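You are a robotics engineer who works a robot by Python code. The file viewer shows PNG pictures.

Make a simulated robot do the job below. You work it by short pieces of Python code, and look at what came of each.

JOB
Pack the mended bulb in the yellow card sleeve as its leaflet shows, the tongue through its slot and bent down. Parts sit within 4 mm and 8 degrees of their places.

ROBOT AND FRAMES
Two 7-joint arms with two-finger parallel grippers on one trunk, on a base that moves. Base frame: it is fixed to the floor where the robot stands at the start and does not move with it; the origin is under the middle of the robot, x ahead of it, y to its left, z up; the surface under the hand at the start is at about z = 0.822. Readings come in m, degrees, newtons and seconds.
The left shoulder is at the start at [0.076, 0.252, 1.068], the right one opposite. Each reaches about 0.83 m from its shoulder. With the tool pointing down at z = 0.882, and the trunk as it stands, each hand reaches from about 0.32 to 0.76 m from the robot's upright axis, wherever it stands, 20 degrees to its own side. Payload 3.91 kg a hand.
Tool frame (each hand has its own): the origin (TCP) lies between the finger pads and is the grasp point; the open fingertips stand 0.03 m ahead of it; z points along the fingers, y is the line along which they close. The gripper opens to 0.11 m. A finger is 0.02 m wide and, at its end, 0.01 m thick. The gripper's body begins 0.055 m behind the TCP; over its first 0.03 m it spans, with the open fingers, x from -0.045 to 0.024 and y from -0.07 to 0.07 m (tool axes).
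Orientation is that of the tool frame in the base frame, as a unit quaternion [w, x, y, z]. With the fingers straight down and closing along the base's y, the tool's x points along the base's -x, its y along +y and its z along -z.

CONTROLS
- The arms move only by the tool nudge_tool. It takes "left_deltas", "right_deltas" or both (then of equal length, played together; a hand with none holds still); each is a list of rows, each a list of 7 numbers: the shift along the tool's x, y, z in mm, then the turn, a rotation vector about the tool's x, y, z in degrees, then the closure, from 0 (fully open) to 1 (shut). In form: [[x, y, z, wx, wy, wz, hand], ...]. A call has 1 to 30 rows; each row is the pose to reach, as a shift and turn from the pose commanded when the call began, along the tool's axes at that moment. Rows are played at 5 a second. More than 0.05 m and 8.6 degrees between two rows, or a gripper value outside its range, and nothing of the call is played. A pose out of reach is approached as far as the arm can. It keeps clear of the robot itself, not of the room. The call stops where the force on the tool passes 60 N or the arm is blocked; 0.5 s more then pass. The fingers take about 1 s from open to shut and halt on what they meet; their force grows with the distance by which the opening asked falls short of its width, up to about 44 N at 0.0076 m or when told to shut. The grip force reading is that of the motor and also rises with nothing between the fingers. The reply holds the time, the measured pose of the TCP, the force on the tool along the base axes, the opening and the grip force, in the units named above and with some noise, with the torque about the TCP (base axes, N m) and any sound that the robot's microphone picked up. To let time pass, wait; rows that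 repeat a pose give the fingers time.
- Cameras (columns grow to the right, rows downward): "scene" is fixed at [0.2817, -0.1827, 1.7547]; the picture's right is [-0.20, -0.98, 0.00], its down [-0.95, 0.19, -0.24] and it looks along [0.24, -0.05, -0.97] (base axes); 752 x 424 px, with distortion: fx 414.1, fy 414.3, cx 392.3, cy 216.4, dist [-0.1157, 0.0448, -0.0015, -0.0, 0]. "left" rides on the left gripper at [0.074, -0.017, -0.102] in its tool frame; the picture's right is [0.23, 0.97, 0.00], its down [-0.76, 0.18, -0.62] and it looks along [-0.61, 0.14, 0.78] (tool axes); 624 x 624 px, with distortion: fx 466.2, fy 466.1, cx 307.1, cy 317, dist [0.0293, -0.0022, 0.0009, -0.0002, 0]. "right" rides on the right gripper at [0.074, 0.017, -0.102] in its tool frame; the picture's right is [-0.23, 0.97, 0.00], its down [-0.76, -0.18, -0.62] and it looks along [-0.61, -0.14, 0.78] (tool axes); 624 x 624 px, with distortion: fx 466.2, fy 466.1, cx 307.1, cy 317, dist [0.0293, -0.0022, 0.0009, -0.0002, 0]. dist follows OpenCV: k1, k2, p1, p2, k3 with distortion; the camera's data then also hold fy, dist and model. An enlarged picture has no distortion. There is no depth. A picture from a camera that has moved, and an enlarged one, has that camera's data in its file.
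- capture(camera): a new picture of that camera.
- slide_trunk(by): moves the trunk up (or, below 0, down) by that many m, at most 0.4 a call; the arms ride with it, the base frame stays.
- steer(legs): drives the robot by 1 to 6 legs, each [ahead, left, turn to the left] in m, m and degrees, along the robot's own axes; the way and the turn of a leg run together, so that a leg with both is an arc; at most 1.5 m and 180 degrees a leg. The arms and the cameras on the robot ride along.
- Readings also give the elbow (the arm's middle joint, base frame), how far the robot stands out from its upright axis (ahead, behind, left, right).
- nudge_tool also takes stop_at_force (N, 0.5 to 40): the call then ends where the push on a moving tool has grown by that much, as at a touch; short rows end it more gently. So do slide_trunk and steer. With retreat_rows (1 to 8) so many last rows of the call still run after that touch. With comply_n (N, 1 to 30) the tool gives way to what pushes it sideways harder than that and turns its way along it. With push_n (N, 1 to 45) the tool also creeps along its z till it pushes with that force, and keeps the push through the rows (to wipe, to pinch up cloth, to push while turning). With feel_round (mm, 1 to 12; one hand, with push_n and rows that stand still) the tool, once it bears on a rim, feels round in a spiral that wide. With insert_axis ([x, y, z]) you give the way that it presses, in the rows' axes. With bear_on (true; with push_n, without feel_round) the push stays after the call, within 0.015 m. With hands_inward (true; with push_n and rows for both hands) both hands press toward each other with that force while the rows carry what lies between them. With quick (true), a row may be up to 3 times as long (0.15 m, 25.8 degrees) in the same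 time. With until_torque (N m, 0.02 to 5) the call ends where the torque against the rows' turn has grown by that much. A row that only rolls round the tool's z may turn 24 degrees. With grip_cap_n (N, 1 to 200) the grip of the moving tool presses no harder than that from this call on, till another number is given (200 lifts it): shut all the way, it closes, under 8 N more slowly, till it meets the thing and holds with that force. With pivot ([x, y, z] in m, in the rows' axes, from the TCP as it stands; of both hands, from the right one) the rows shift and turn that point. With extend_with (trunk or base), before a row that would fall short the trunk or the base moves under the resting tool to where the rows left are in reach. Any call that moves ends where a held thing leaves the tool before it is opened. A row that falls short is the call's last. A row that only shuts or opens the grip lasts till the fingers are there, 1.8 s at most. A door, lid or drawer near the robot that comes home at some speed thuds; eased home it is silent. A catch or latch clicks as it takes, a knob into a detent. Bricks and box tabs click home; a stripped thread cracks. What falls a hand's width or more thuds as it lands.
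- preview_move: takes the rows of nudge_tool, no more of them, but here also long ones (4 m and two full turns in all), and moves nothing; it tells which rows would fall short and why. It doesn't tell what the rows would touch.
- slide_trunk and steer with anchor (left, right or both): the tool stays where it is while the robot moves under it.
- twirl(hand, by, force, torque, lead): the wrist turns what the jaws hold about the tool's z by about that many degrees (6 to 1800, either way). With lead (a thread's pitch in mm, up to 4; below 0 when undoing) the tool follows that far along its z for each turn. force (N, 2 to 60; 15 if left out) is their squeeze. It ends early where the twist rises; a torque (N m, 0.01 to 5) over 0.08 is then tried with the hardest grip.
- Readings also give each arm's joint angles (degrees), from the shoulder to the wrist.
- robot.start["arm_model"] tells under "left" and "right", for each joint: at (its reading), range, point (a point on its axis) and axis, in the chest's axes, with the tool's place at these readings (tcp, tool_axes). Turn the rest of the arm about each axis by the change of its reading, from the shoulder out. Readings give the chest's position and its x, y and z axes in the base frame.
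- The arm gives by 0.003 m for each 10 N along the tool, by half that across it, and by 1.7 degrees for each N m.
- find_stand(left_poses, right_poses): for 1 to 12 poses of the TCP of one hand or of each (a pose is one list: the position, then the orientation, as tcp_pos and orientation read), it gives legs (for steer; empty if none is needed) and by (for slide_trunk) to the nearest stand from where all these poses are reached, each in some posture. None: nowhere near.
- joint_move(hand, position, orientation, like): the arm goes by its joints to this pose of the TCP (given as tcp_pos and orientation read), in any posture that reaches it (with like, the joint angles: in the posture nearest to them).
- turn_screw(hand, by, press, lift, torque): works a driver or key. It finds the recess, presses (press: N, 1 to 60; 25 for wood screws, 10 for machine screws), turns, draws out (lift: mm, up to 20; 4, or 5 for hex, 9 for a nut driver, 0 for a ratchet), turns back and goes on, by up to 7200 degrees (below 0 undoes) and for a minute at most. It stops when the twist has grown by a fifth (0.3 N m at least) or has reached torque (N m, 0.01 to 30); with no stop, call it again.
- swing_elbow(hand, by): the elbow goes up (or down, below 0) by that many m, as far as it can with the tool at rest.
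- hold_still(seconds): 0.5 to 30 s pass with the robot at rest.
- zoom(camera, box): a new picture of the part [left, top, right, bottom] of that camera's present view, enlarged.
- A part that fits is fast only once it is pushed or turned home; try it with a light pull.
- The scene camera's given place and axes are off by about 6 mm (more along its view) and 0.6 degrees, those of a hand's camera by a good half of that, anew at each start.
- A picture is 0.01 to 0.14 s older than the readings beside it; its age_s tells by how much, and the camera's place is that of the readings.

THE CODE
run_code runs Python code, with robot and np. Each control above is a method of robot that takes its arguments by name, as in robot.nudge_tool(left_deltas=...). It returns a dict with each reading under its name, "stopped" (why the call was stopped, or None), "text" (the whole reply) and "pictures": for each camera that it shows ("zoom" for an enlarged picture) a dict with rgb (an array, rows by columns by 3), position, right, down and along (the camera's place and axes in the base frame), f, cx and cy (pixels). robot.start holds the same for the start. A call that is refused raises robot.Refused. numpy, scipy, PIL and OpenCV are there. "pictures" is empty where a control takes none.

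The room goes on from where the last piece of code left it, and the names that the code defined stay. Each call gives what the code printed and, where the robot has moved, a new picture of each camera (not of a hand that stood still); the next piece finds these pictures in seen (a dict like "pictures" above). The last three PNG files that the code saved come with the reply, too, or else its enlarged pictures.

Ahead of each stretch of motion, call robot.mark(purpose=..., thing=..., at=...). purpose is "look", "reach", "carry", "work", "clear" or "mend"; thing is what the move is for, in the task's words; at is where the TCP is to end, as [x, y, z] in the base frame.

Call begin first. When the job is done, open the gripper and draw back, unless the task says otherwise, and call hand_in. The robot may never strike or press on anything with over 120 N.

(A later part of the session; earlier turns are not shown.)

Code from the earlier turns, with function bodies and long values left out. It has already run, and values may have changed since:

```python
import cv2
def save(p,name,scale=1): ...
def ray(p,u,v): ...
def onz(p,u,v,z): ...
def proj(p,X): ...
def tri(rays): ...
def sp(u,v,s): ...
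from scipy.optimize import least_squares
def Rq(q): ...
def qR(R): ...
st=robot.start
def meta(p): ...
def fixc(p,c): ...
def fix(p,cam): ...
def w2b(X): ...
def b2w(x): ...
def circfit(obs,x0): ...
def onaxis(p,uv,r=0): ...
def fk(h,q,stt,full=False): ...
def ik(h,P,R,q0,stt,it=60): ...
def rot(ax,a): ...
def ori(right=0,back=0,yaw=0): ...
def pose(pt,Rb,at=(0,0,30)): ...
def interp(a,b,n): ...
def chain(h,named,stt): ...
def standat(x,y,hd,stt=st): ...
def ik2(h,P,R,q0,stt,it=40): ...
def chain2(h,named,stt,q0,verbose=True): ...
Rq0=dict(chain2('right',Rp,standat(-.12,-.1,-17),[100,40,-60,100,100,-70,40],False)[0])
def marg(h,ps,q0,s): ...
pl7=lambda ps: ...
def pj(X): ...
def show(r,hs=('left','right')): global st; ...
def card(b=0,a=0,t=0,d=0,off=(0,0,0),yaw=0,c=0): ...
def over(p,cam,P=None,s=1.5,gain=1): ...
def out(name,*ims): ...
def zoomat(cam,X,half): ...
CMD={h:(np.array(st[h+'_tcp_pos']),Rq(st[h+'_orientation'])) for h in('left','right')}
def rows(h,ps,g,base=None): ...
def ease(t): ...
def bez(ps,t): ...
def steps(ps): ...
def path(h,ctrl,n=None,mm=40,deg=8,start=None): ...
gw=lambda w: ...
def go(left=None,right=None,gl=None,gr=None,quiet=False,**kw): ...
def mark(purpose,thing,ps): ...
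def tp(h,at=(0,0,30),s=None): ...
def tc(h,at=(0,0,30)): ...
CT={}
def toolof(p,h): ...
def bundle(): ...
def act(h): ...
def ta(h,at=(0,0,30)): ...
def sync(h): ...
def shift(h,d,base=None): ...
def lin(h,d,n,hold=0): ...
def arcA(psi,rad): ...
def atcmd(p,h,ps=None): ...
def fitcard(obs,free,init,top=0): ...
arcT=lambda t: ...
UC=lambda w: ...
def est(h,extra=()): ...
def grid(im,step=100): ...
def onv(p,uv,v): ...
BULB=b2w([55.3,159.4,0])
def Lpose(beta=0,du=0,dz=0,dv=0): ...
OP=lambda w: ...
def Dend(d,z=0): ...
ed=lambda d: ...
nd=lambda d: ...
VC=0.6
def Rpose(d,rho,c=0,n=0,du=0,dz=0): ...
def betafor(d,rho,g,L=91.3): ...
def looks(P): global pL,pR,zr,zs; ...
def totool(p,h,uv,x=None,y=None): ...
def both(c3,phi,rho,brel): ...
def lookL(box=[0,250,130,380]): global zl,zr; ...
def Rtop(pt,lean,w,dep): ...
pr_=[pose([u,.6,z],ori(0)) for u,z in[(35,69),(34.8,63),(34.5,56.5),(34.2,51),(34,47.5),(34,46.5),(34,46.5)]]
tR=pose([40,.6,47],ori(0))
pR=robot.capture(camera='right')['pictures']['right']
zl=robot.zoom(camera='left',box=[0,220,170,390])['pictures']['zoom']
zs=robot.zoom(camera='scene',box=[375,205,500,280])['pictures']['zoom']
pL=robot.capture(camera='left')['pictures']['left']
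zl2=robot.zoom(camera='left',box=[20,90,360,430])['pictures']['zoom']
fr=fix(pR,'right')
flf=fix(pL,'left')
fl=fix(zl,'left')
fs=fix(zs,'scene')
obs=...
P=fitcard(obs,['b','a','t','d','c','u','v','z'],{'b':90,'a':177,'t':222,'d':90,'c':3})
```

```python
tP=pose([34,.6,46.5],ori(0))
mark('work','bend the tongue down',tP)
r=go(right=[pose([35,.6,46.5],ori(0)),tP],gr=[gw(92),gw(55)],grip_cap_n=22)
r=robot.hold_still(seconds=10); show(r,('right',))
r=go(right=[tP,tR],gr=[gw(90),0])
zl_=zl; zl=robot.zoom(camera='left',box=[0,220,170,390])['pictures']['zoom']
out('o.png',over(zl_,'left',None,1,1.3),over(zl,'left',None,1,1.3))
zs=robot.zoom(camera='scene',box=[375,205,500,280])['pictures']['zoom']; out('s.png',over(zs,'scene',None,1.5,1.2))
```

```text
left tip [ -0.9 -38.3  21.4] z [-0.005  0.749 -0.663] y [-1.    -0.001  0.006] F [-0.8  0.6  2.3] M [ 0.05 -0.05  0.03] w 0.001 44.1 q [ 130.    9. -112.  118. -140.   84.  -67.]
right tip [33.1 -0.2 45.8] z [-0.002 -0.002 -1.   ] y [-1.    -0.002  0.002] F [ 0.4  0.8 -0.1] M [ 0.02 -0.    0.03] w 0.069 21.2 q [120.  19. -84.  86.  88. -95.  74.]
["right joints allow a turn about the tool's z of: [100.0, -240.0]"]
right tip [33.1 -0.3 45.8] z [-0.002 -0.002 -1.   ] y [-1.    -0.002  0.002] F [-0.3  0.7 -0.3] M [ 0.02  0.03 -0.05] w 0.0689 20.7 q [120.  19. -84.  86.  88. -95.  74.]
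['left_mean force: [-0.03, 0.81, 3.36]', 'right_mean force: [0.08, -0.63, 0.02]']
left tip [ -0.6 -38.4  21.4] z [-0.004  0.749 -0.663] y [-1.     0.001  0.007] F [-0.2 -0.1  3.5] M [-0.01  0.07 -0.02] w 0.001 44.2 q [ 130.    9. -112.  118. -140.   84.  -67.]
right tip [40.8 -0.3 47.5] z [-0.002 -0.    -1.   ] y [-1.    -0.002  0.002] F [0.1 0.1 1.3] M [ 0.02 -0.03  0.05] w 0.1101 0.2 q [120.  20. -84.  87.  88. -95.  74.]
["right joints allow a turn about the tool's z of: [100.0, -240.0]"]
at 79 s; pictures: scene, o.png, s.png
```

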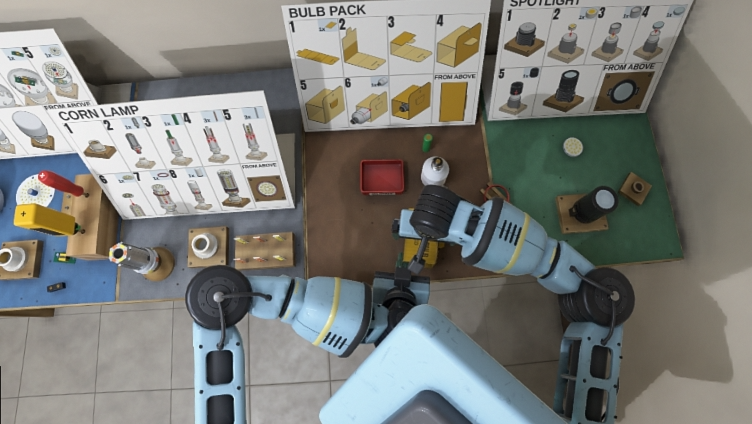

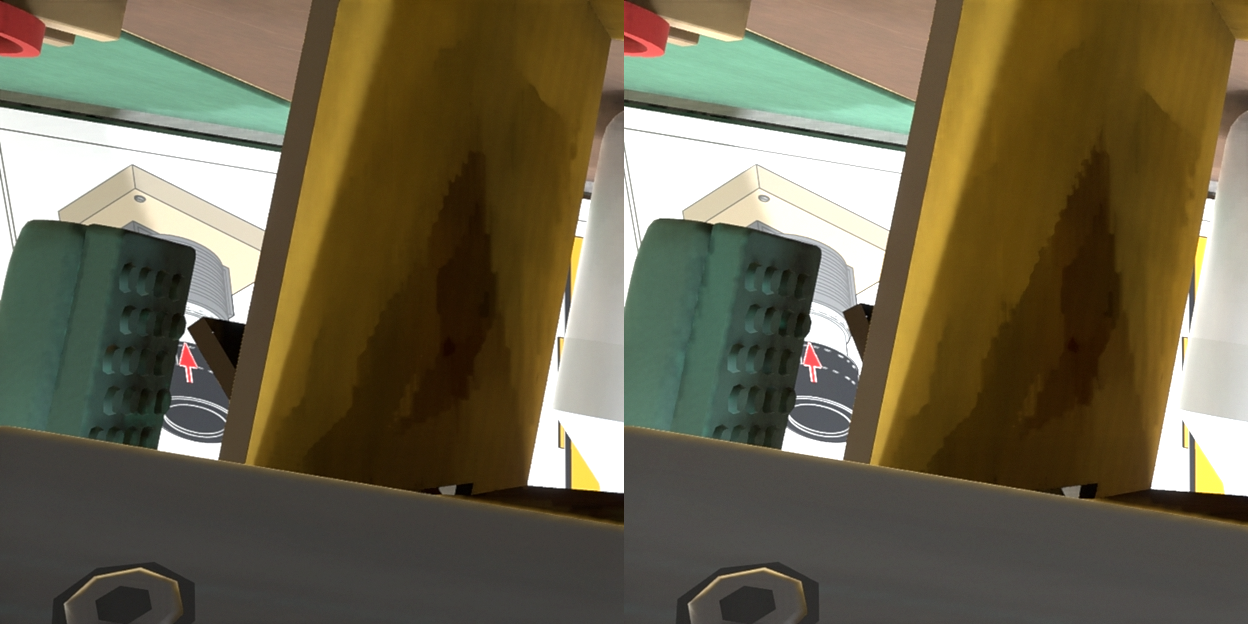

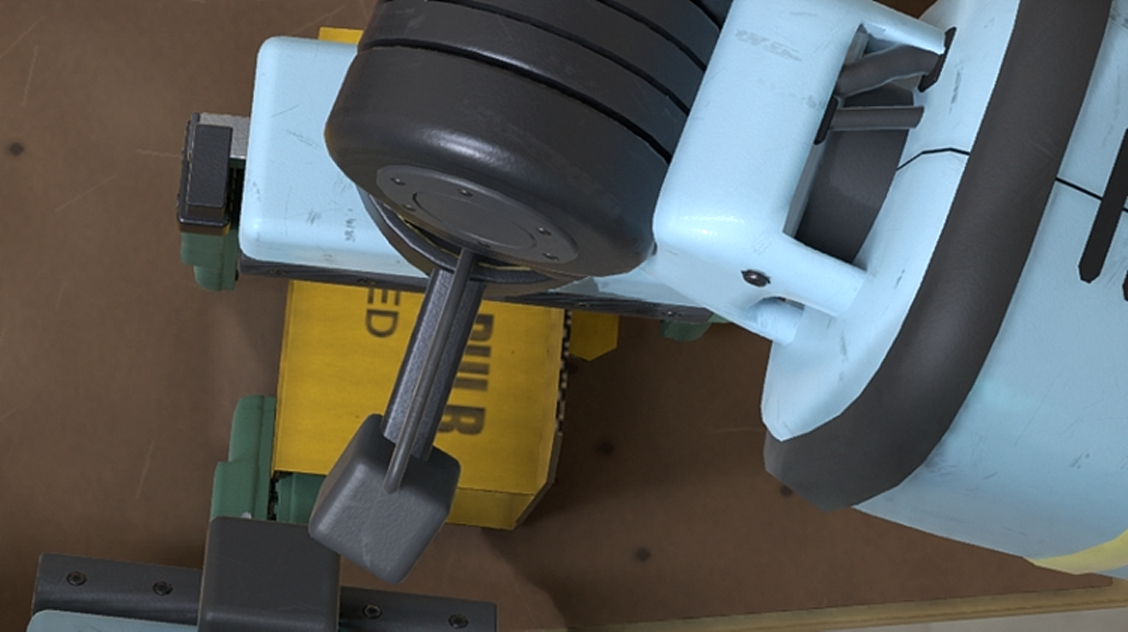

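```python
def tongue(uv):
    X=onv(fix(atcmd(zl,'left'),'left'),uv,-14.4); return X
print(tongue((852-624,311)))
mark('work','bend the tongue down',tP)
r=go(right=[pose([35,.6,46.5],ori(0)),tP],gr=[gw(90),gw(55)],grip_cap_n=22)
r=robot.hold_still(seconds=30); show(r,('right',))
r=go(right=[tP,tR],gr=[gw(90),0])
zl_=zl; zl=robot.zoom(camera='left',box=[0,220,170,390])['pictures']['zoom']
out('o.png',over(zl_,'left',None,1,1.3),over(zl,'left',None,1,1.3))
zs=robot.zoom(camera='scene',box=[375,205,500,280])['pictures']['zoom']; out('s.png',over(zs,'scene',None,1.5,1.2))
```

```text
[ 82.2973 -14.4     54.5999]
left tip [ -0.9 -38.4  21.4] z [-0.006  0.749 -0.663] y [-1.    -0.003  0.005] F [-1.1  0.1  2.9] M [ 0.05 -0.03  0.01] w 0.001 43.5 q [ 130.    9. -112.  118. -140.   84.  -67.]
right tip [33.2  1.  46.3] z [-0.002 -0.    -1.   ] y [-1.    -0.002  0.002] F [-0.2  1.   0.3] M [ 0.06 -0.04 -0.04] w 0.0691 21.3 q [120.  19. -84.  86.  88. -95.  74.]
["right joints allow a turn about the tool's z of: [100.0, -240.0]"]
right tip [33.2  0.9 46.3] z [-0.004 -0.001 -1.   ] y [-1.    -0.002  0.004] F [ 1.1  0.6 -0.1] M [-0.04  0.08 -0.02] w 0.069 21.4 q [120.  19. -84.  86.  88. -95.  74.]
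['left_mean force: [-0.03, 0.76, 3.41]', 'right_mean force: [0.06, -0.53, 0.0]']
left tip [ -0.7 -38.5  21.4] z [-0.006  0.747 -0.665] y [-1.    -0.002  0.008] F [-0.2  0.3  3.5] M [0.02 0.01 0.  ] w 0.001 44.3 q [ 130.    9. -112.  118. -140.   84.  -67.]
right tip [39.2  0.2 48.4] z [-0.004 -0.001 -1.   ] y [-1.    -0.002  0.004] F [-0.2 -0.3 -0.2] M [-0.06  0.01  0.03] w 0.1098 0.1 q [120.  20. -84.  87.  88. -95.  74.]
["right joints allow a turn about the tool's z of: [100.0, -240.0]"]
at 112 s; pictures: scene, o.png, s.png
```

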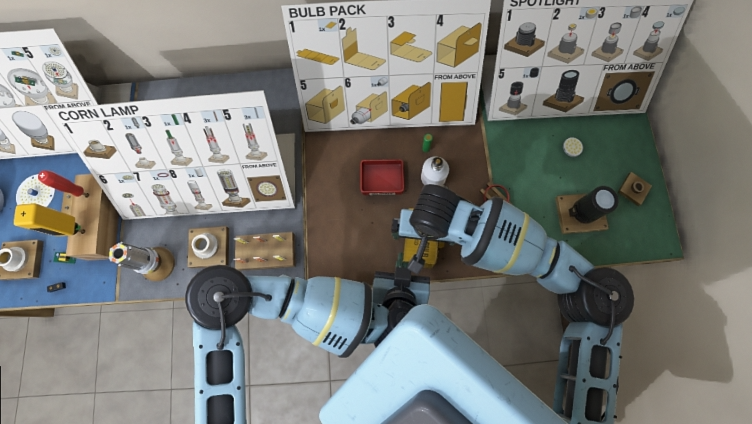

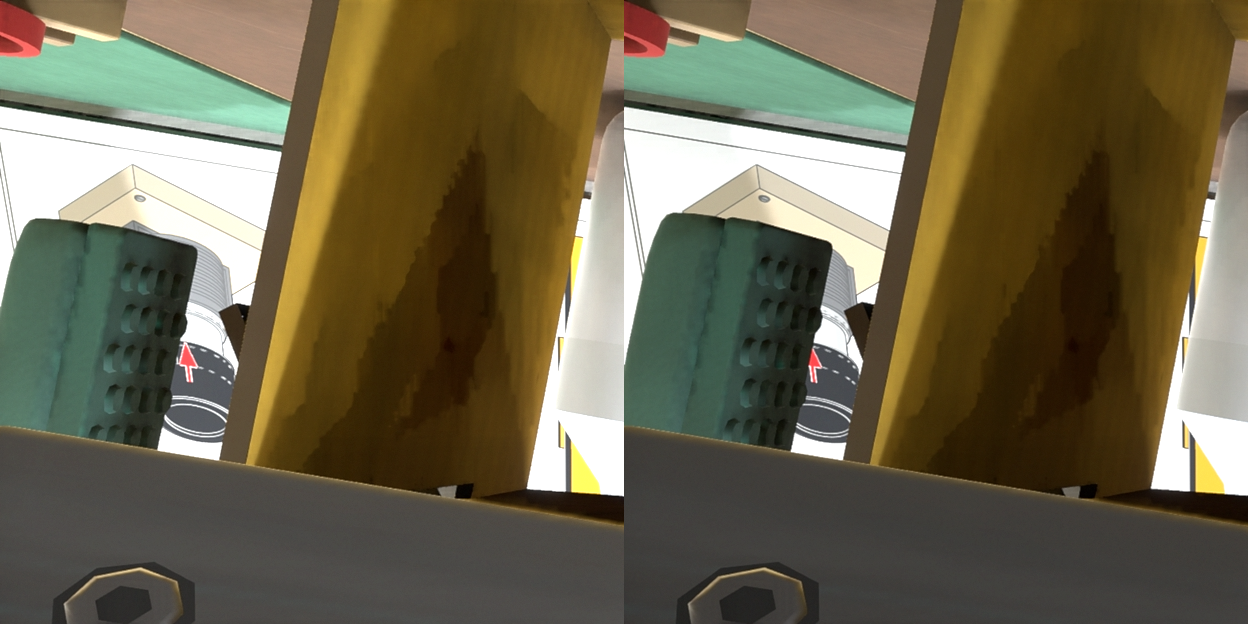

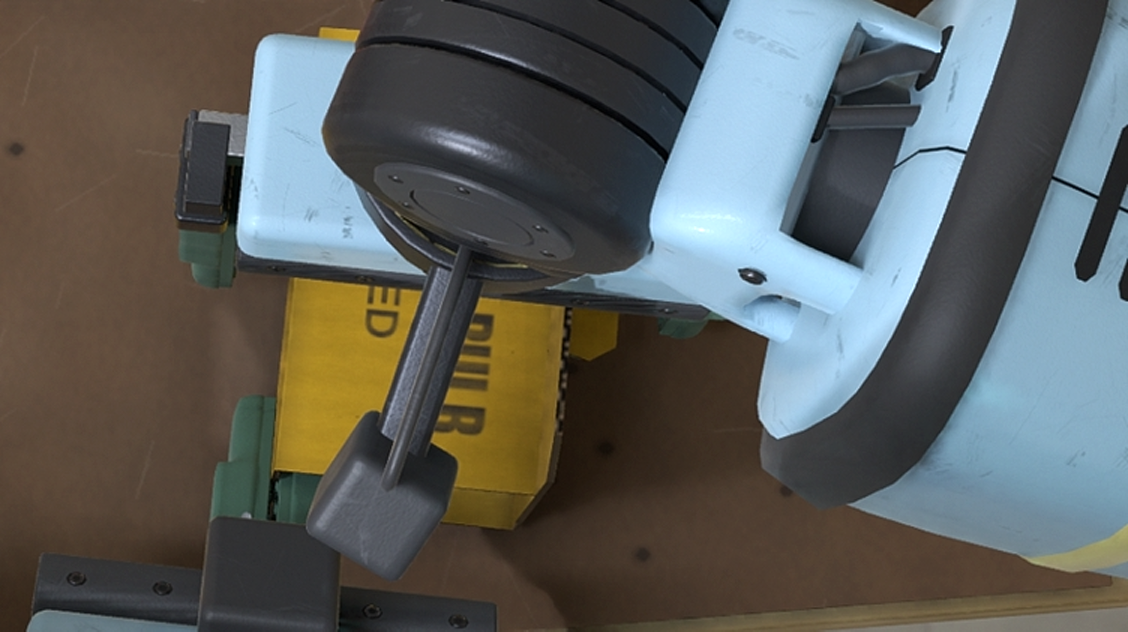

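```python
mark('work','bend the tongue down',tP)
r=go(right=[pose([35,.6,46.5],ori(0)),tP,tP,tP],gr=[gw(90),gw(55),gw(55),gw(55)],grip_cap_n=200)
r=go(right=[tP,tR],gr=[gw(90),0])
zl_=zl; zl=robot.zoom(camera='left',box=[0,220,170,390])['pictures']['zoom']
out('o.png',over(zl_,'left',None,1,1.3),over(zl,'left',None,1,1.3))
zs=robot.zoom(camera='scene',box=[375,205,500,280])['pictures']['zoom']; out('s.png',over(zs,'scene',None,1.5,1.2))
```

```text
left tip [ -0.8 -38.6  21.4] z [-0.003  0.749 -0.662] y [-1.     0.     0.004] F [-0.3 -0.8  2.6] M [ 0.1  -0.06  0.  ] w 0.001 43.4 q [ 130.    9. -112.  118. -140.   84.  -67.]
right tip [33.   0.1 46.4] z [-0.002 -0.    -1.   ] y [-1.    -0.002  0.002] F [1.  0.4 0. ] M [0.01 0.01 0.07] w 0.0686 43.8 q [120.  19. -84.  86.  88. -95.  74.]
['left_mean force: [0.17, 1.78, 3.68]', 'right_mean force: [0.61, -1.4, 0.33]', "right joints allow a turn about the tool's z of: [100.0, -240.0]"]
left tip [ -0.7 -38.5  21.4] z [-0.004  0.748 -0.664] y [-1.     0.001  0.007] F [-0.6 -0.4  4.1] M [0.02 0.04 0.01] w 0.001 44.1 q [ 130.    9. -112.  118. -140.   84.  -67.]
right tip [38.7  1.4 48.3] z [-0.002  0.002 -1.   ] y [-1.    -0.002  0.002] F [-0.2  0.6  0.4] M [0.01 0.   0.02] w 0.1097 0.0 q [120.  20. -84.  87.  88. -95.  74.]
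["right joints allow a turn about the tool's z of: [100.0, -240.0]"]
at 115 s; pictures: scene, o.png, s.png
```

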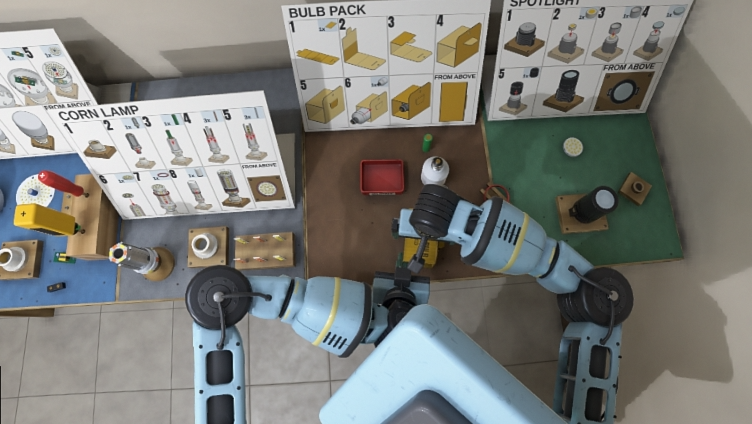

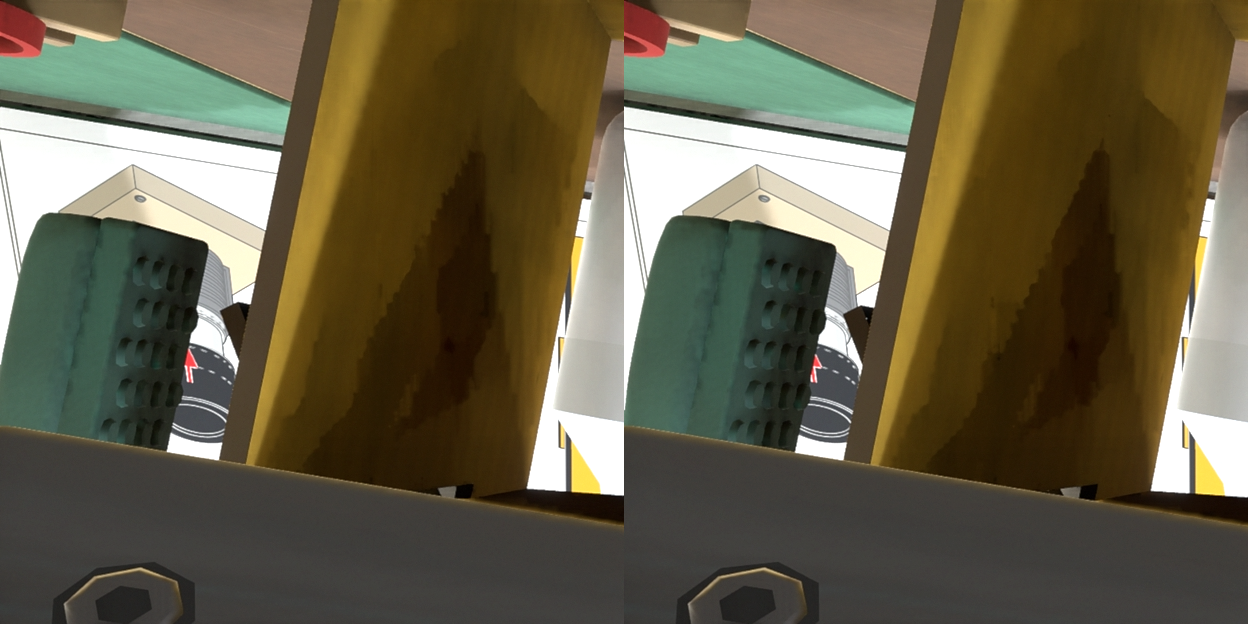

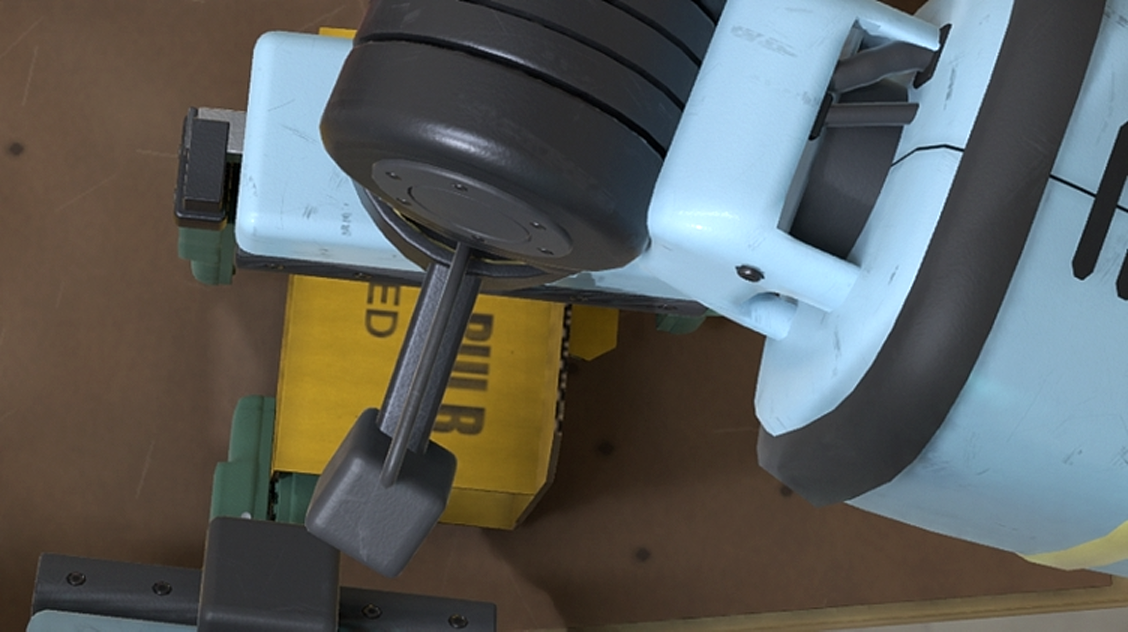

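```python
za=robot.zoom(camera='left',box=[50,110,354,414])['pictures']['zoom']; fa=fix(atcmd(za,'left'),'left')
def rect(p,f,org,ex,ey,nx,ny,s):
    X=np.array(org,float)+np.arange(nx)[None,:,None]/s*np.array(ex,float)+np.arange(ny)[:,None,None]/s*np.array(ey,float)
    uv=proj(f,b2w(X.reshape(-1,3))).reshape(ny,nx,2).astype(np.float32)
    return cv2.remap(np.array(p['rgb']),uv[...,0],uv[...,1],cv2.INTER_CUBIC)
ims=[]
for v in(-57,58.2):
    im=np.clip(rect(za,fa,[-10,v,75],[1,0,0],[0,0,-1],680,640,8)*1.8,0,255).astype(np.uint8)
    for u in(0,65.8): cv2.line(im,(int((u+10)*8),0),(int((u+10)*8),640),(0,80,255),1)
    for z in(.75,66.35): cv2.line(im,(0,int((75-z)*8)),(680,int((75-z)*8)),(0,80,255),1)
    ims.append(im)
out('o.png',*ims); est('left')
```

```text
left readings-cmd [array([-1.1, -0.1, -0.8]), array([-1.3, -0.9,  0.8])] [array([ 0.39,  0.38, -0.07]), array([0.37, 0.47, 0.  ])]
at 115 s; pictures: o.png
```

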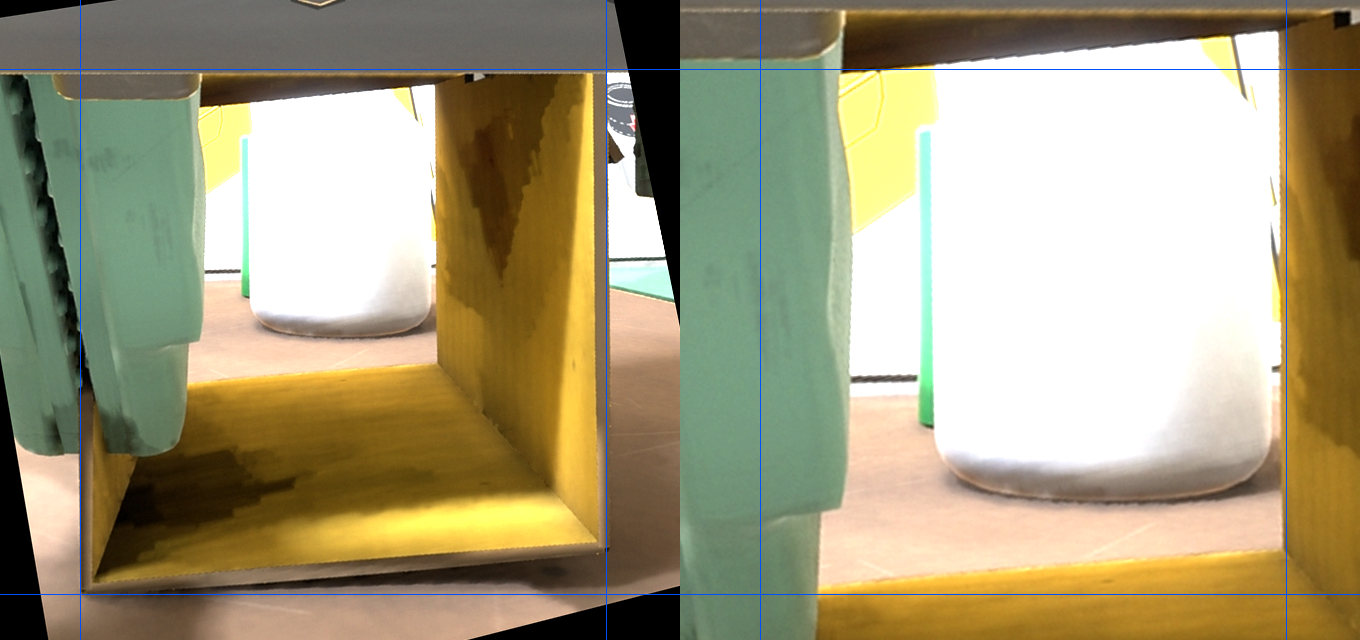

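```python
BB=w2b(BULB); print(BB)
for lam in(0,5,10):
    print(lam,robot.preview_move(right_deltas=rows('right',[pose([45,80,75],ori(0,lam/2)),pose(BB+[0,0,84],ori(0,lam)),pose(BB+[5,-3,100],ori(0,lam))],0))['text'])
for x,y,hd in[(0,0,0),(.03,0,0),(.04,0,0),(.02,0,4),(.02,-.03,5),(0,-.04,8)]:
    s=standat(-.0785+x,-.1131+y,-11.1+hd,robot.start)
    qq,e=ik2('right',*pose(BB+[0,0,84],ori()),Rq0['A1'],s); q2,e2=ik2('right',*pose([34,-150,32],ori(0,90)),Rq0['ins1'],s); q3,e3=ik2('left',*pose([10,-35,70],ori(-40,10)),st['left_joint angles'],s)
    print((x,y,hd),np.round(qq),round(e,1),np.round(q2),round(e2,1),np.round(q3),round(e3,1))
```

```text
[ 49.6777 157.4212   0.    ]
0 right hand would fall short: row 2 (row 2: the arm is stretched; short by 0.006 m and 0.0 degrees; the last pose is in reach with the trunk moved by -0.05 m; with extend_with the robot looks for a place from which the rows are in reach)
5 every row is in reach
10 every row is in reach
(0, 0, 0) [127.  -6. -87.  16.  88. -95.  29.] 3.7 [ 24.   8. -63. 129. -83. -71.  60.] 0.0 [ 114.   29.  -82.  103.  -89.   55. -112.] 0.0
(0.03, 0, 0) [128.   7. -90.  43.  94. -94.  43.] 0.0 [ 19.   9. -64. 131. -88. -70.  61.] 0.0 [ 114.   30.  -83.  109.  -93.   55. -105.] 0.0
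(0.04, 0, 0) [128.  10. -91.  49.  95. -94.  46.] 0.0 [ 17.  10. -65. 132. -90. -70.  62.] 0.0 [ 114.   30.  -83.  111.  -94.   55. -103.] 0.0
(0.02, 0, 4) [128.  14. -91.  48.  94. -94.  46.] 0.0 [ 18.  10. -61. 132. -89. -71.  62.] 0.0 [ 114.   24.  -82.  103.  -90.   55. -111.] 0.0
(0.02, -0.03, 5) [128.  13. -91.  50.  95. -94.  49.] 0.0 [ 19.   6. -64. 128. -92. -73.  62.] 0.0 [ 114.   28.  -82.  105.  -88.   56. -113.] 0.0
(0, -0.04, 8) [128.  13. -91.  46.  94. -94.  48.] 0.0 [ 21.   4. -62. 127. -91. -75.  61.] 0.0 [ 113.   24.  -81.   99.  -84.   57. -121.] 0.0
at 115 s; pictures: scene
```

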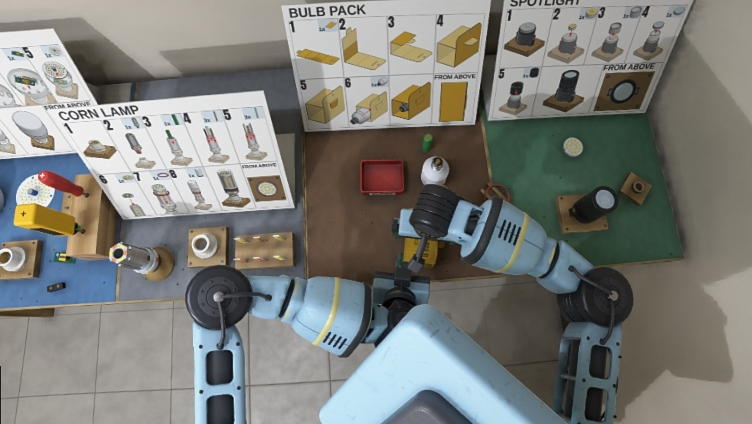

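```python
OB=ori(0,4.5); OH=ori(-40,10)
L1=Lpose(3.7,0,.3); ax=L1[1][:,2]
pl_=[Lpose(2,0,.4),L1,L1,(L1[0]-ax*.004,L1[1]),(L1[0]-ax*.02,L1[1]),(L1[0]-ax*.042,L1[1])]
pl_+=path('left',[pose([3,-88,72],ori(-5,42)),pose([8,-66,108],ori(-30,18)),pose([19,-42,86],OH)],n=11,start=pl_[-1])
gl_=[1,1]+[gw(12)]*6+[gw(0)]*9
tB=pose(BB+[0,-2,112],OB)
pr_=path('right',[pose([40,20,110],ori(0,1)),pose([48,130,125],OB),tB],n=len(pl_)); gr_=[0]*9+[gw(60)]*8
for p in pl_: print(np.round(w2b(p[0]+p[1]@[-.01,0,.03])),np.round(w2b(p[0]+p[1]@[.01,.01,.03])))
print(steps([CMD['left']]+pl_))
pv=robot.preview_move(left_deltas=rows('left',pl_,gl_),right_deltas=rows('right',pr_,gr_))['text']; print(pv)
```

```text
[  2. -32.  29.] [ -9. -45.  15.]
[  2. -32.  29.] [ -9. -45.  15.]
[  2. -32.  29.] [ -9. -45.  15.]
[  3. -35.  32.] [ -8. -48.  18.]
[  3. -47.  43.] [ -8. -60.  28.]
[  4. -63.  57.] [ -7. -77.  43.]
[  4. -65.  60.] [ -7. -79.  46.]
[  4. -68.  65.] [ -6. -82.  51.]
[  4. -69.  71.] [ -6. -83.  57.]
[  4. -68.  78.] [ -4. -83.  64.]
[  5. -65.  85.] [ -2. -81.  72.]
[  7. -60.  90.] [  0. -77.  78.]
[  9. -54.  94.] [  3. -72.  82.]
[ 12. -47.  95.] [  6. -66.  84.]
[ 14. -41.  93.] [  9. -60.  83.]
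[ 16. -36.  90.] [ 11. -55.  81.]
[ 18. -32.  87.] [ 12. -52.  78.]
(np.float64(21.999999999999975), np.float64(8.255736138573507))
every row is in reach
at 115 s; pictures: scene
```

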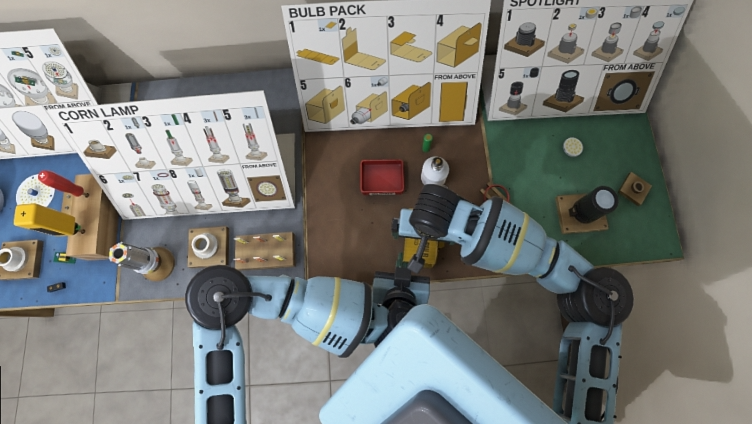

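```python
tB=pose(BB+[0,-1.5,100],OB)
pr_=path('right',[pose([41,20,85],ori(0,1)),pose([48,120,108],OB),tB],n=len(pl_)); gr_=[0]*10+[gw(56)]*7
mark('reach','mended bulb',pose(BB+[0,0,84],OB))
r=go(left=pl_,right=pr_,gl=gl_,gr=gr_)
P=card(93.8,179,234,86.1,off=(-.5,VC,.15)); pL=robot.capture(camera='left')['pictures']['left']
zr=robot.zoom(camera='right',box=[170,70,450,350])['pictures']['zoom']
out('o.png',over(pL,'left',P,1,1.1),over(zr,'right',None,1))
zs=robot.zoom(camera='scene',box=[375,195,500,280])['pictures']['zoom']; out('s.png',over(zs,'scene',None,1.5,1.2))
```

```text
left tip [ 17.9 -43.4  87.9] z [ 0.634  0.176 -0.753] y [-0.766  0.005 -0.643] F [ 0.4 -0.7  0.7] M [-0.02 -0.02  0.  ] w 0.0 34.3 q [ 120.   30.  -86.  106.  -86.   52. -109.]
right tip [ 50.  157.2  99.6] z [-0.004  0.074 -0.997] y [-1.    -0.004  0.004] F [0.  0.6 0.4] M [-0.02  0.03 -0.01] w 0.0565 0.0 q [127.   0. -83.  32.  84. -95.  37.]
["left joints allow a turn about the tool's z of: [60.0, -360.0]", "right joints allow a turn about the tool's z of: [130.0, -210.0]"]
at 119 s; pictures: scene, right, left, o.png, s.png
```

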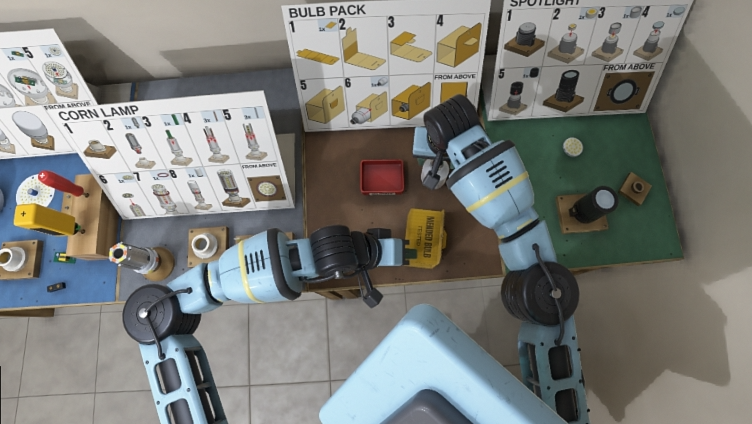

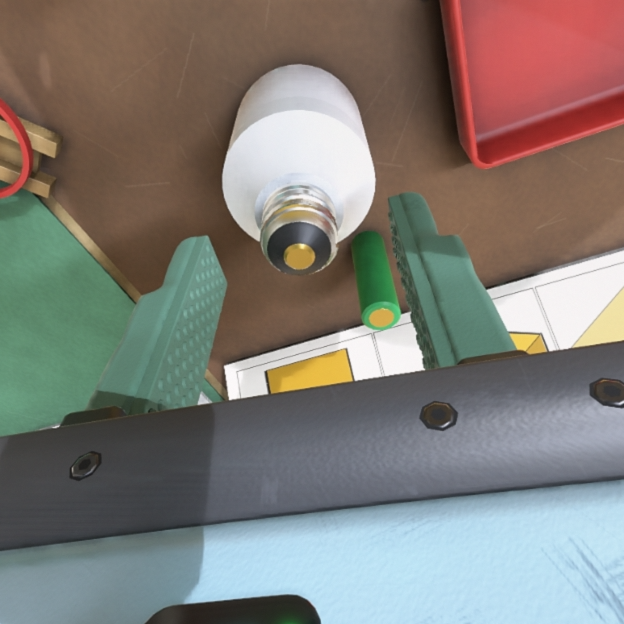

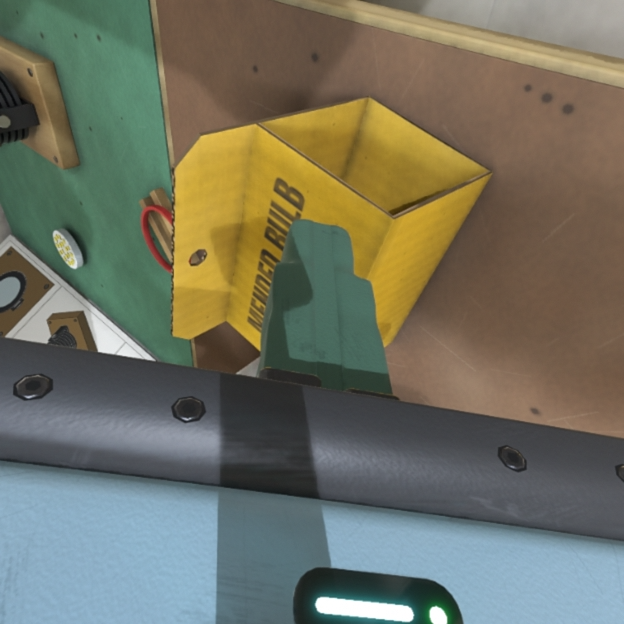

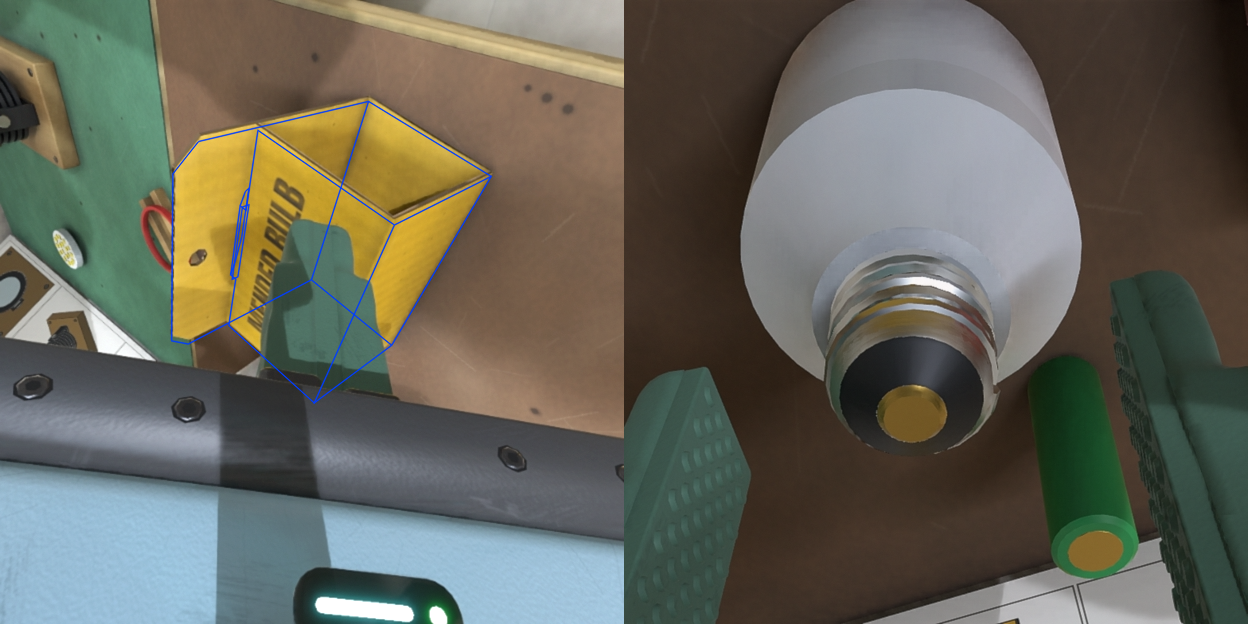

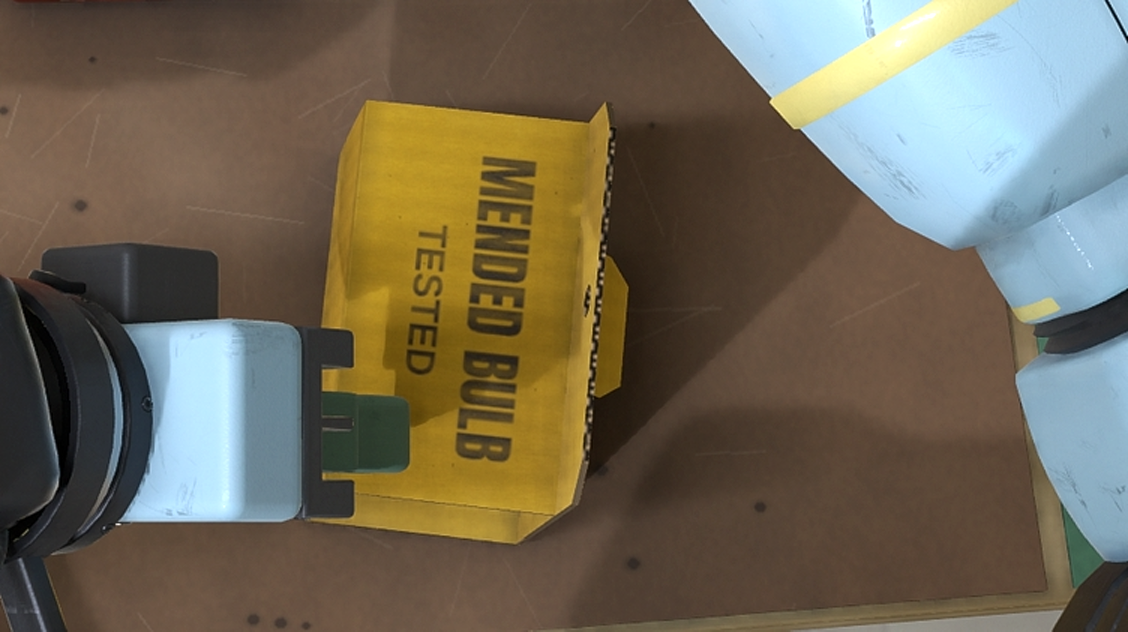

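```python
fz=fix(atcmd(zr,'right'),'right')
uvs=[(117,245),(457,245),(290,89),(784-624,345),(1050-624,332),(790-624,138),(1030-624,133)]
def rr(x): return [np.hypot(*(w2b(onz(fz,*uv,.822+x[2]/1000))[:2]-x[:2]))-29.5 for uv in uvs]
s=least_squares(rr,[50,157,61]); print('ring',s.x,s.fun)
for z in(106,107,108): print(z,w2b(onz(fz,289,416,.822+z/1000)))
for z in (60,61.3,63): 
    s=least_squares(lambda x:[np.hypot(*(w2b(onz(fz,*uv,.822+z/1000))[:2]-x[:2]))-x[2] for uv in uvs],[50,157,29]); print(z,s.x)
est('right')
OI=ori(0,94.5)
def carry(start):
    return path('right',[pose([52,150,200],ori(0,10)),pose([150,20,240],ori(5,45)),pose([110,-170,170],ori(0,85,0)),pose([38,-175,50],OI),pose([35,-158,33],OI)],start=start,mm=42)
G=pose(BB+[0,0,83],OB); cp=carry(G); print(len(cp))
for p in cp: print(np.round(w2b(p[0]+p[1]@[0,0,.03])),'nose',np.round(w2b(p[0]+p[1]@[.0065,0,.113])),'cam',np.round(w2b(p[0]+p[1]@CT['right'][0])))
print(robot.preview_move(right_deltas=rows('right',[G]+cp+[pose([35,-90,32],OI),pose([35,-30,32],OI)],gw(27)))['text'])
```

```text
ring [ 51.2085 158.885   57.1793] [ 0.3404  0.1763 -0.0937 -0.1171 -0.1658 -0.2351  0.0862]
106 [ 50.8689 157.0809 106.    ]
107 [ 50.705  156.3802 107.    ]
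108 [ 50.5411 155.6796 108.    ]
60 [ 50.8741 157.4493  29.0056]
61.3 [ 50.72   156.7881  28.7784]
63 [ 50.5186 155.9233  28.4813]
right readings-cmd [array([ 0.5,  1.4, -0.4]), array([-0.3,  1.2, -1.9])] [array([-0.24,  0.21,  0.24]), array([-0.25,  0.22,  0.2 ])]
23
[ 50. 156.  94.] nose [ 50. 157.  10.] cam [ 33.  71. 219.]
[ 52. 153. 107.] nose [ 52. 156.  24.] cam [ 35.  65. 230.]
[ 55. 148. 122.] nose [ 55. 153.  39.] cam [ 38.  56. 243.]
[ 60. 139. 138.] nose [ 59. 148.  55.] cam [ 43.  41. 254.]
[ 67. 126. 153.] nose [ 66. 141.  71.] cam [ 50.  20. 262.]
[ 74. 108. 166.] nose [ 73. 130.  85.] cam [ 58.  -6. 265.]
[ 82.  86. 175.] nose [ 80. 116.  98.] cam [ 66. -38. 262.]
[ 89.  60. 181.] nose [ 87.  99. 108.] cam [ 74. -74. 253.]
[ 95.  30. 183.] nose [ 93.  79. 116.] cam [  79. -111.  236.]
[ 98.  -1. 180.] nose [ 96.  57. 120.] cam [  82. -148.  214.]
[ 99. -32. 173.] nose [ 97.  33. 122.] cam [  82. -183.  186.]
[ 96. -62. 162.] nose [ 95.   9. 120.] cam [  80. -213.  155.]
[ 91. -90. 148.] nose [ 90. -13. 115.] cam [  74. -239.  122.]
[  84. -113.  132.] nose [ 83. -34. 107.] cam [  67. -259.   90.]
[  76. -132.  114.] nose [ 75. -51.  96.] cam [  58. -273.   59.]
[  66. -146.   96.] nose [ 66. -64.  84.] cam [  49. -283.   31.]
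[  58. -155.   80.] nose [ 58. -72.  72.] cam [  40. -288.    7.]
[  50. -161.   65.] nose [ 50. -77.  61.] cam [  33. -290.  -12.]
[  44. -163.   54.] nose [ 44. -79.  51.] cam [  27. -291.  -27.]
[  40. -162.   45.] nose [ 40. -79.  44.] cam [  22. -289.  -38.]
[  37. -161.   39.] nose [ 37. -78.  38.] cam [  20. -287.  -45.]
[  36. -160.   35.] nose [ 36. -76.  35.] cam [  18. -285.  -49.]
[  35. -158.   33.] nose [ 35. -75.  33.] cam [  18. -284.  -51.]
right hand would fall short: row 14, 15, 16, 17, 18, 19, 20, 21, 22, 23, 24, 25, 26 (row 14: joint 4 at its end (1 is at the shoulder); short by 0.028 m and 6.0 degrees; another posture of the arm reaches the last pose; with extend_with the robot looks for a place from which the rows are in reach)
at 119 s; pictures: scene
```

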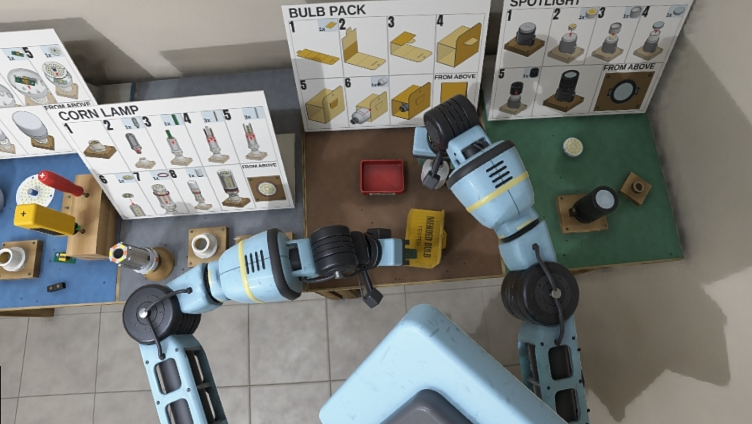

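```python
BB=np.array([50.8,157.1,0]); G=pose(BB+[0,.8,83],OB)
NOSE=G[1].T@(b2w(BB)-G[0])*1000; print(NOSE)
def npose(pt,pitch,yaw=0): return pose(pt,rot('z',yaw)@rot('u',pitch)@OB,NOSE)
from scipy.interpolate import CubicSpline
def spline(way,mm=42,deg=8):
    way=np.array(way,float); ps=[npose(w[:3],*w[3:]) for w in way]
    s=np.concatenate([[0],np.cumsum([max(a/mm,b/deg) for a,b in[steps([p,q]) for p,q in zip(ps,ps[1:])]])]); cs=CubicSpline(s/s[-1],way,bc_type='natural')
    for n in range(3,60):
        t=np.linspace(0,1,n+1); t=t-.5*np.sin(2*np.pi*t)/(2*np.pi)*(1+np.cos(2*np.pi*t)*.5)
        W_=cs(t); ps=[npose(w[:3],*w[3:]) for w in W_]; a,b=steps(ps)
        if a<=mm and b<=deg: return ps[1:],W_[1:]
way=[(*BB,0,0),(62,152,30,8,0),(115,125,60,40,-3),(145,70,70,75,-8),(140,-5,58,88,-12),(112,-70,45,90,-11),(70,-82,36,90,-5),(35,-72,33,90,0)]
cp,W_=spline(way); print(len(cp))
q=st['right_joint angles']
for p,w in zip(cp,W_):
    q,e=ik2('right',*p,q,st,25); f=fk('right',q,st,True)
    print(np.round(w),'cam',np.round(w2b(p[0]+p[1]@CT['right'][0])),'wr',np.round(w2b(f[2][5])),np.round(q),round(e))
print(robot.preview_move(right_deltas=rows('right',[G]+cp[:27]+[npose([35,0,32],90),npose([35,54,32],90)],gw(27)))['text'])
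```

```text
[  7.3096   0.     112.6814]
21
[ 53. 156.   6.   2.   0.] cam [ 36.  67. 213.] wr [ 53. 132. 308.] [127.   4. -86.  40.  85. -92.  42.] 0
[ 56. 155.  15.   4.   0.] cam [ 39.  58. 218.] wr [ 56. 119. 316.] [128.   8. -87.  47.  86. -91.  46.] 0
[ 61. 153.  27.   7.   0.] cam [ 44.  44. 224.] wr [ 61.  98. 325.] [129.  12. -88.  57.  85. -89.  51.] 0
[ 68. 149.  41.  12.  -0.] cam [ 51.  24. 228.] wr [ 68.  70. 333.] [130.  17. -89.  68.  82. -88.  58.] 0
[ 78. 144.  52.  18.  -1.] cam [ 60.  -1. 224.] wr [ 77.  33. 334.] [131.  23. -88.  81.  77. -87.  65.] 0
[ 91. 137.  58.  25.  -1.] cam [ 70. -27. 210.] wr [ 88.  -7. 324.] [131.  28. -89.  93.  69. -87.  74.] 0
[104. 131.  59.  33.  -2.] cam [ 80. -52. 189.] wr [ 97. -48. 304.] [129.  32. -89. 104.  60. -87.  82.] 0
[116. 125.  60.  41.  -3.] cam [ 88. -73. 164.] wr [105. -84. 279.] [128.  35. -91. 113.  50. -90.  89.] 0
[126. 119.  63.  48.  -4.] cam [ 94. -90. 141.] wr [ 110. -116.  253.] [125.  36. -92. 121.  40. -93.  94.] 0
[134. 113.  66.  55.  -5.] cam [  99. -104.  118.] wr [ 113. -144.  226.] [122.  37. -94. 126.  29. -98.  98.] 0
[140. 103.  69.  62.  -6.] cam [ 101. -118.   94.] wr [ 113. -170.  197.] [ 117.   37.  -95.  130.   17. -104.  100.] 0
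[144.  88.  71.  69.  -7.] cam [ 100. -133.   68.] wr [ 110. -198.  164.] [ 106.   35.  -91.  133.    1. -111.   95.] 0
[145.  65.  69.  76.  -8.] cam [  96. -152.   38.] wr [ 102. -229.  125.] [  79.   31.  -75.  134.  -29. -110.   75.] 0
[143.  33.  64.  83. -10.] cam [  88. -178.    7.] wr [  90. -265.   84.] [ 54.  23. -63. 134. -56. -97.  61.] 0
[140.  -5.  58.  88. -12.] cam [  79. -209.  -18.] wr [  77. -301.   52.] [ 33.  13. -54. 132. -76. -79.  58.] 0
[133. -42.  52.  90. -13.] cam [  69. -242.  -30.] wr [  65. -337.   37.] [ 23.   9. -54. 132. -88. -74.  61.] 0
[114. -69.  46.  90. -11.] cam [  56. -270.  -38.] wr [  55. -365.   29.] [ 19.   8. -57. 131. -94. -72.  63.] 0
[ 84. -81.  38.  90.  -7.] cam [  41. -286.  -45.] wr [  47. -381.   22.] [ 18.   8. -60. 129. -95. -70.  65.] 0
[ 60. -81.  35.  90.  -4.] cam [  30. -288.  -49.] wr [  41. -382.   18.] [ 19.   8. -61. 128. -93. -68.  65.] 0
[ 45. -76.  34.  90.  -1.] cam [  23. -284.  -50.] wr [  38. -378.   17.] [ 21.   8. -62. 127. -92. -68.  65.] 0
[ 35. -72.  33.  90.   0.] cam [  18. -281.  -50.] wr [  35. -374.   17.] [ 22.   8. -62. 127. -90. -67.  65.] 0
every row is in reach
at 119 s; pictures: scene
```

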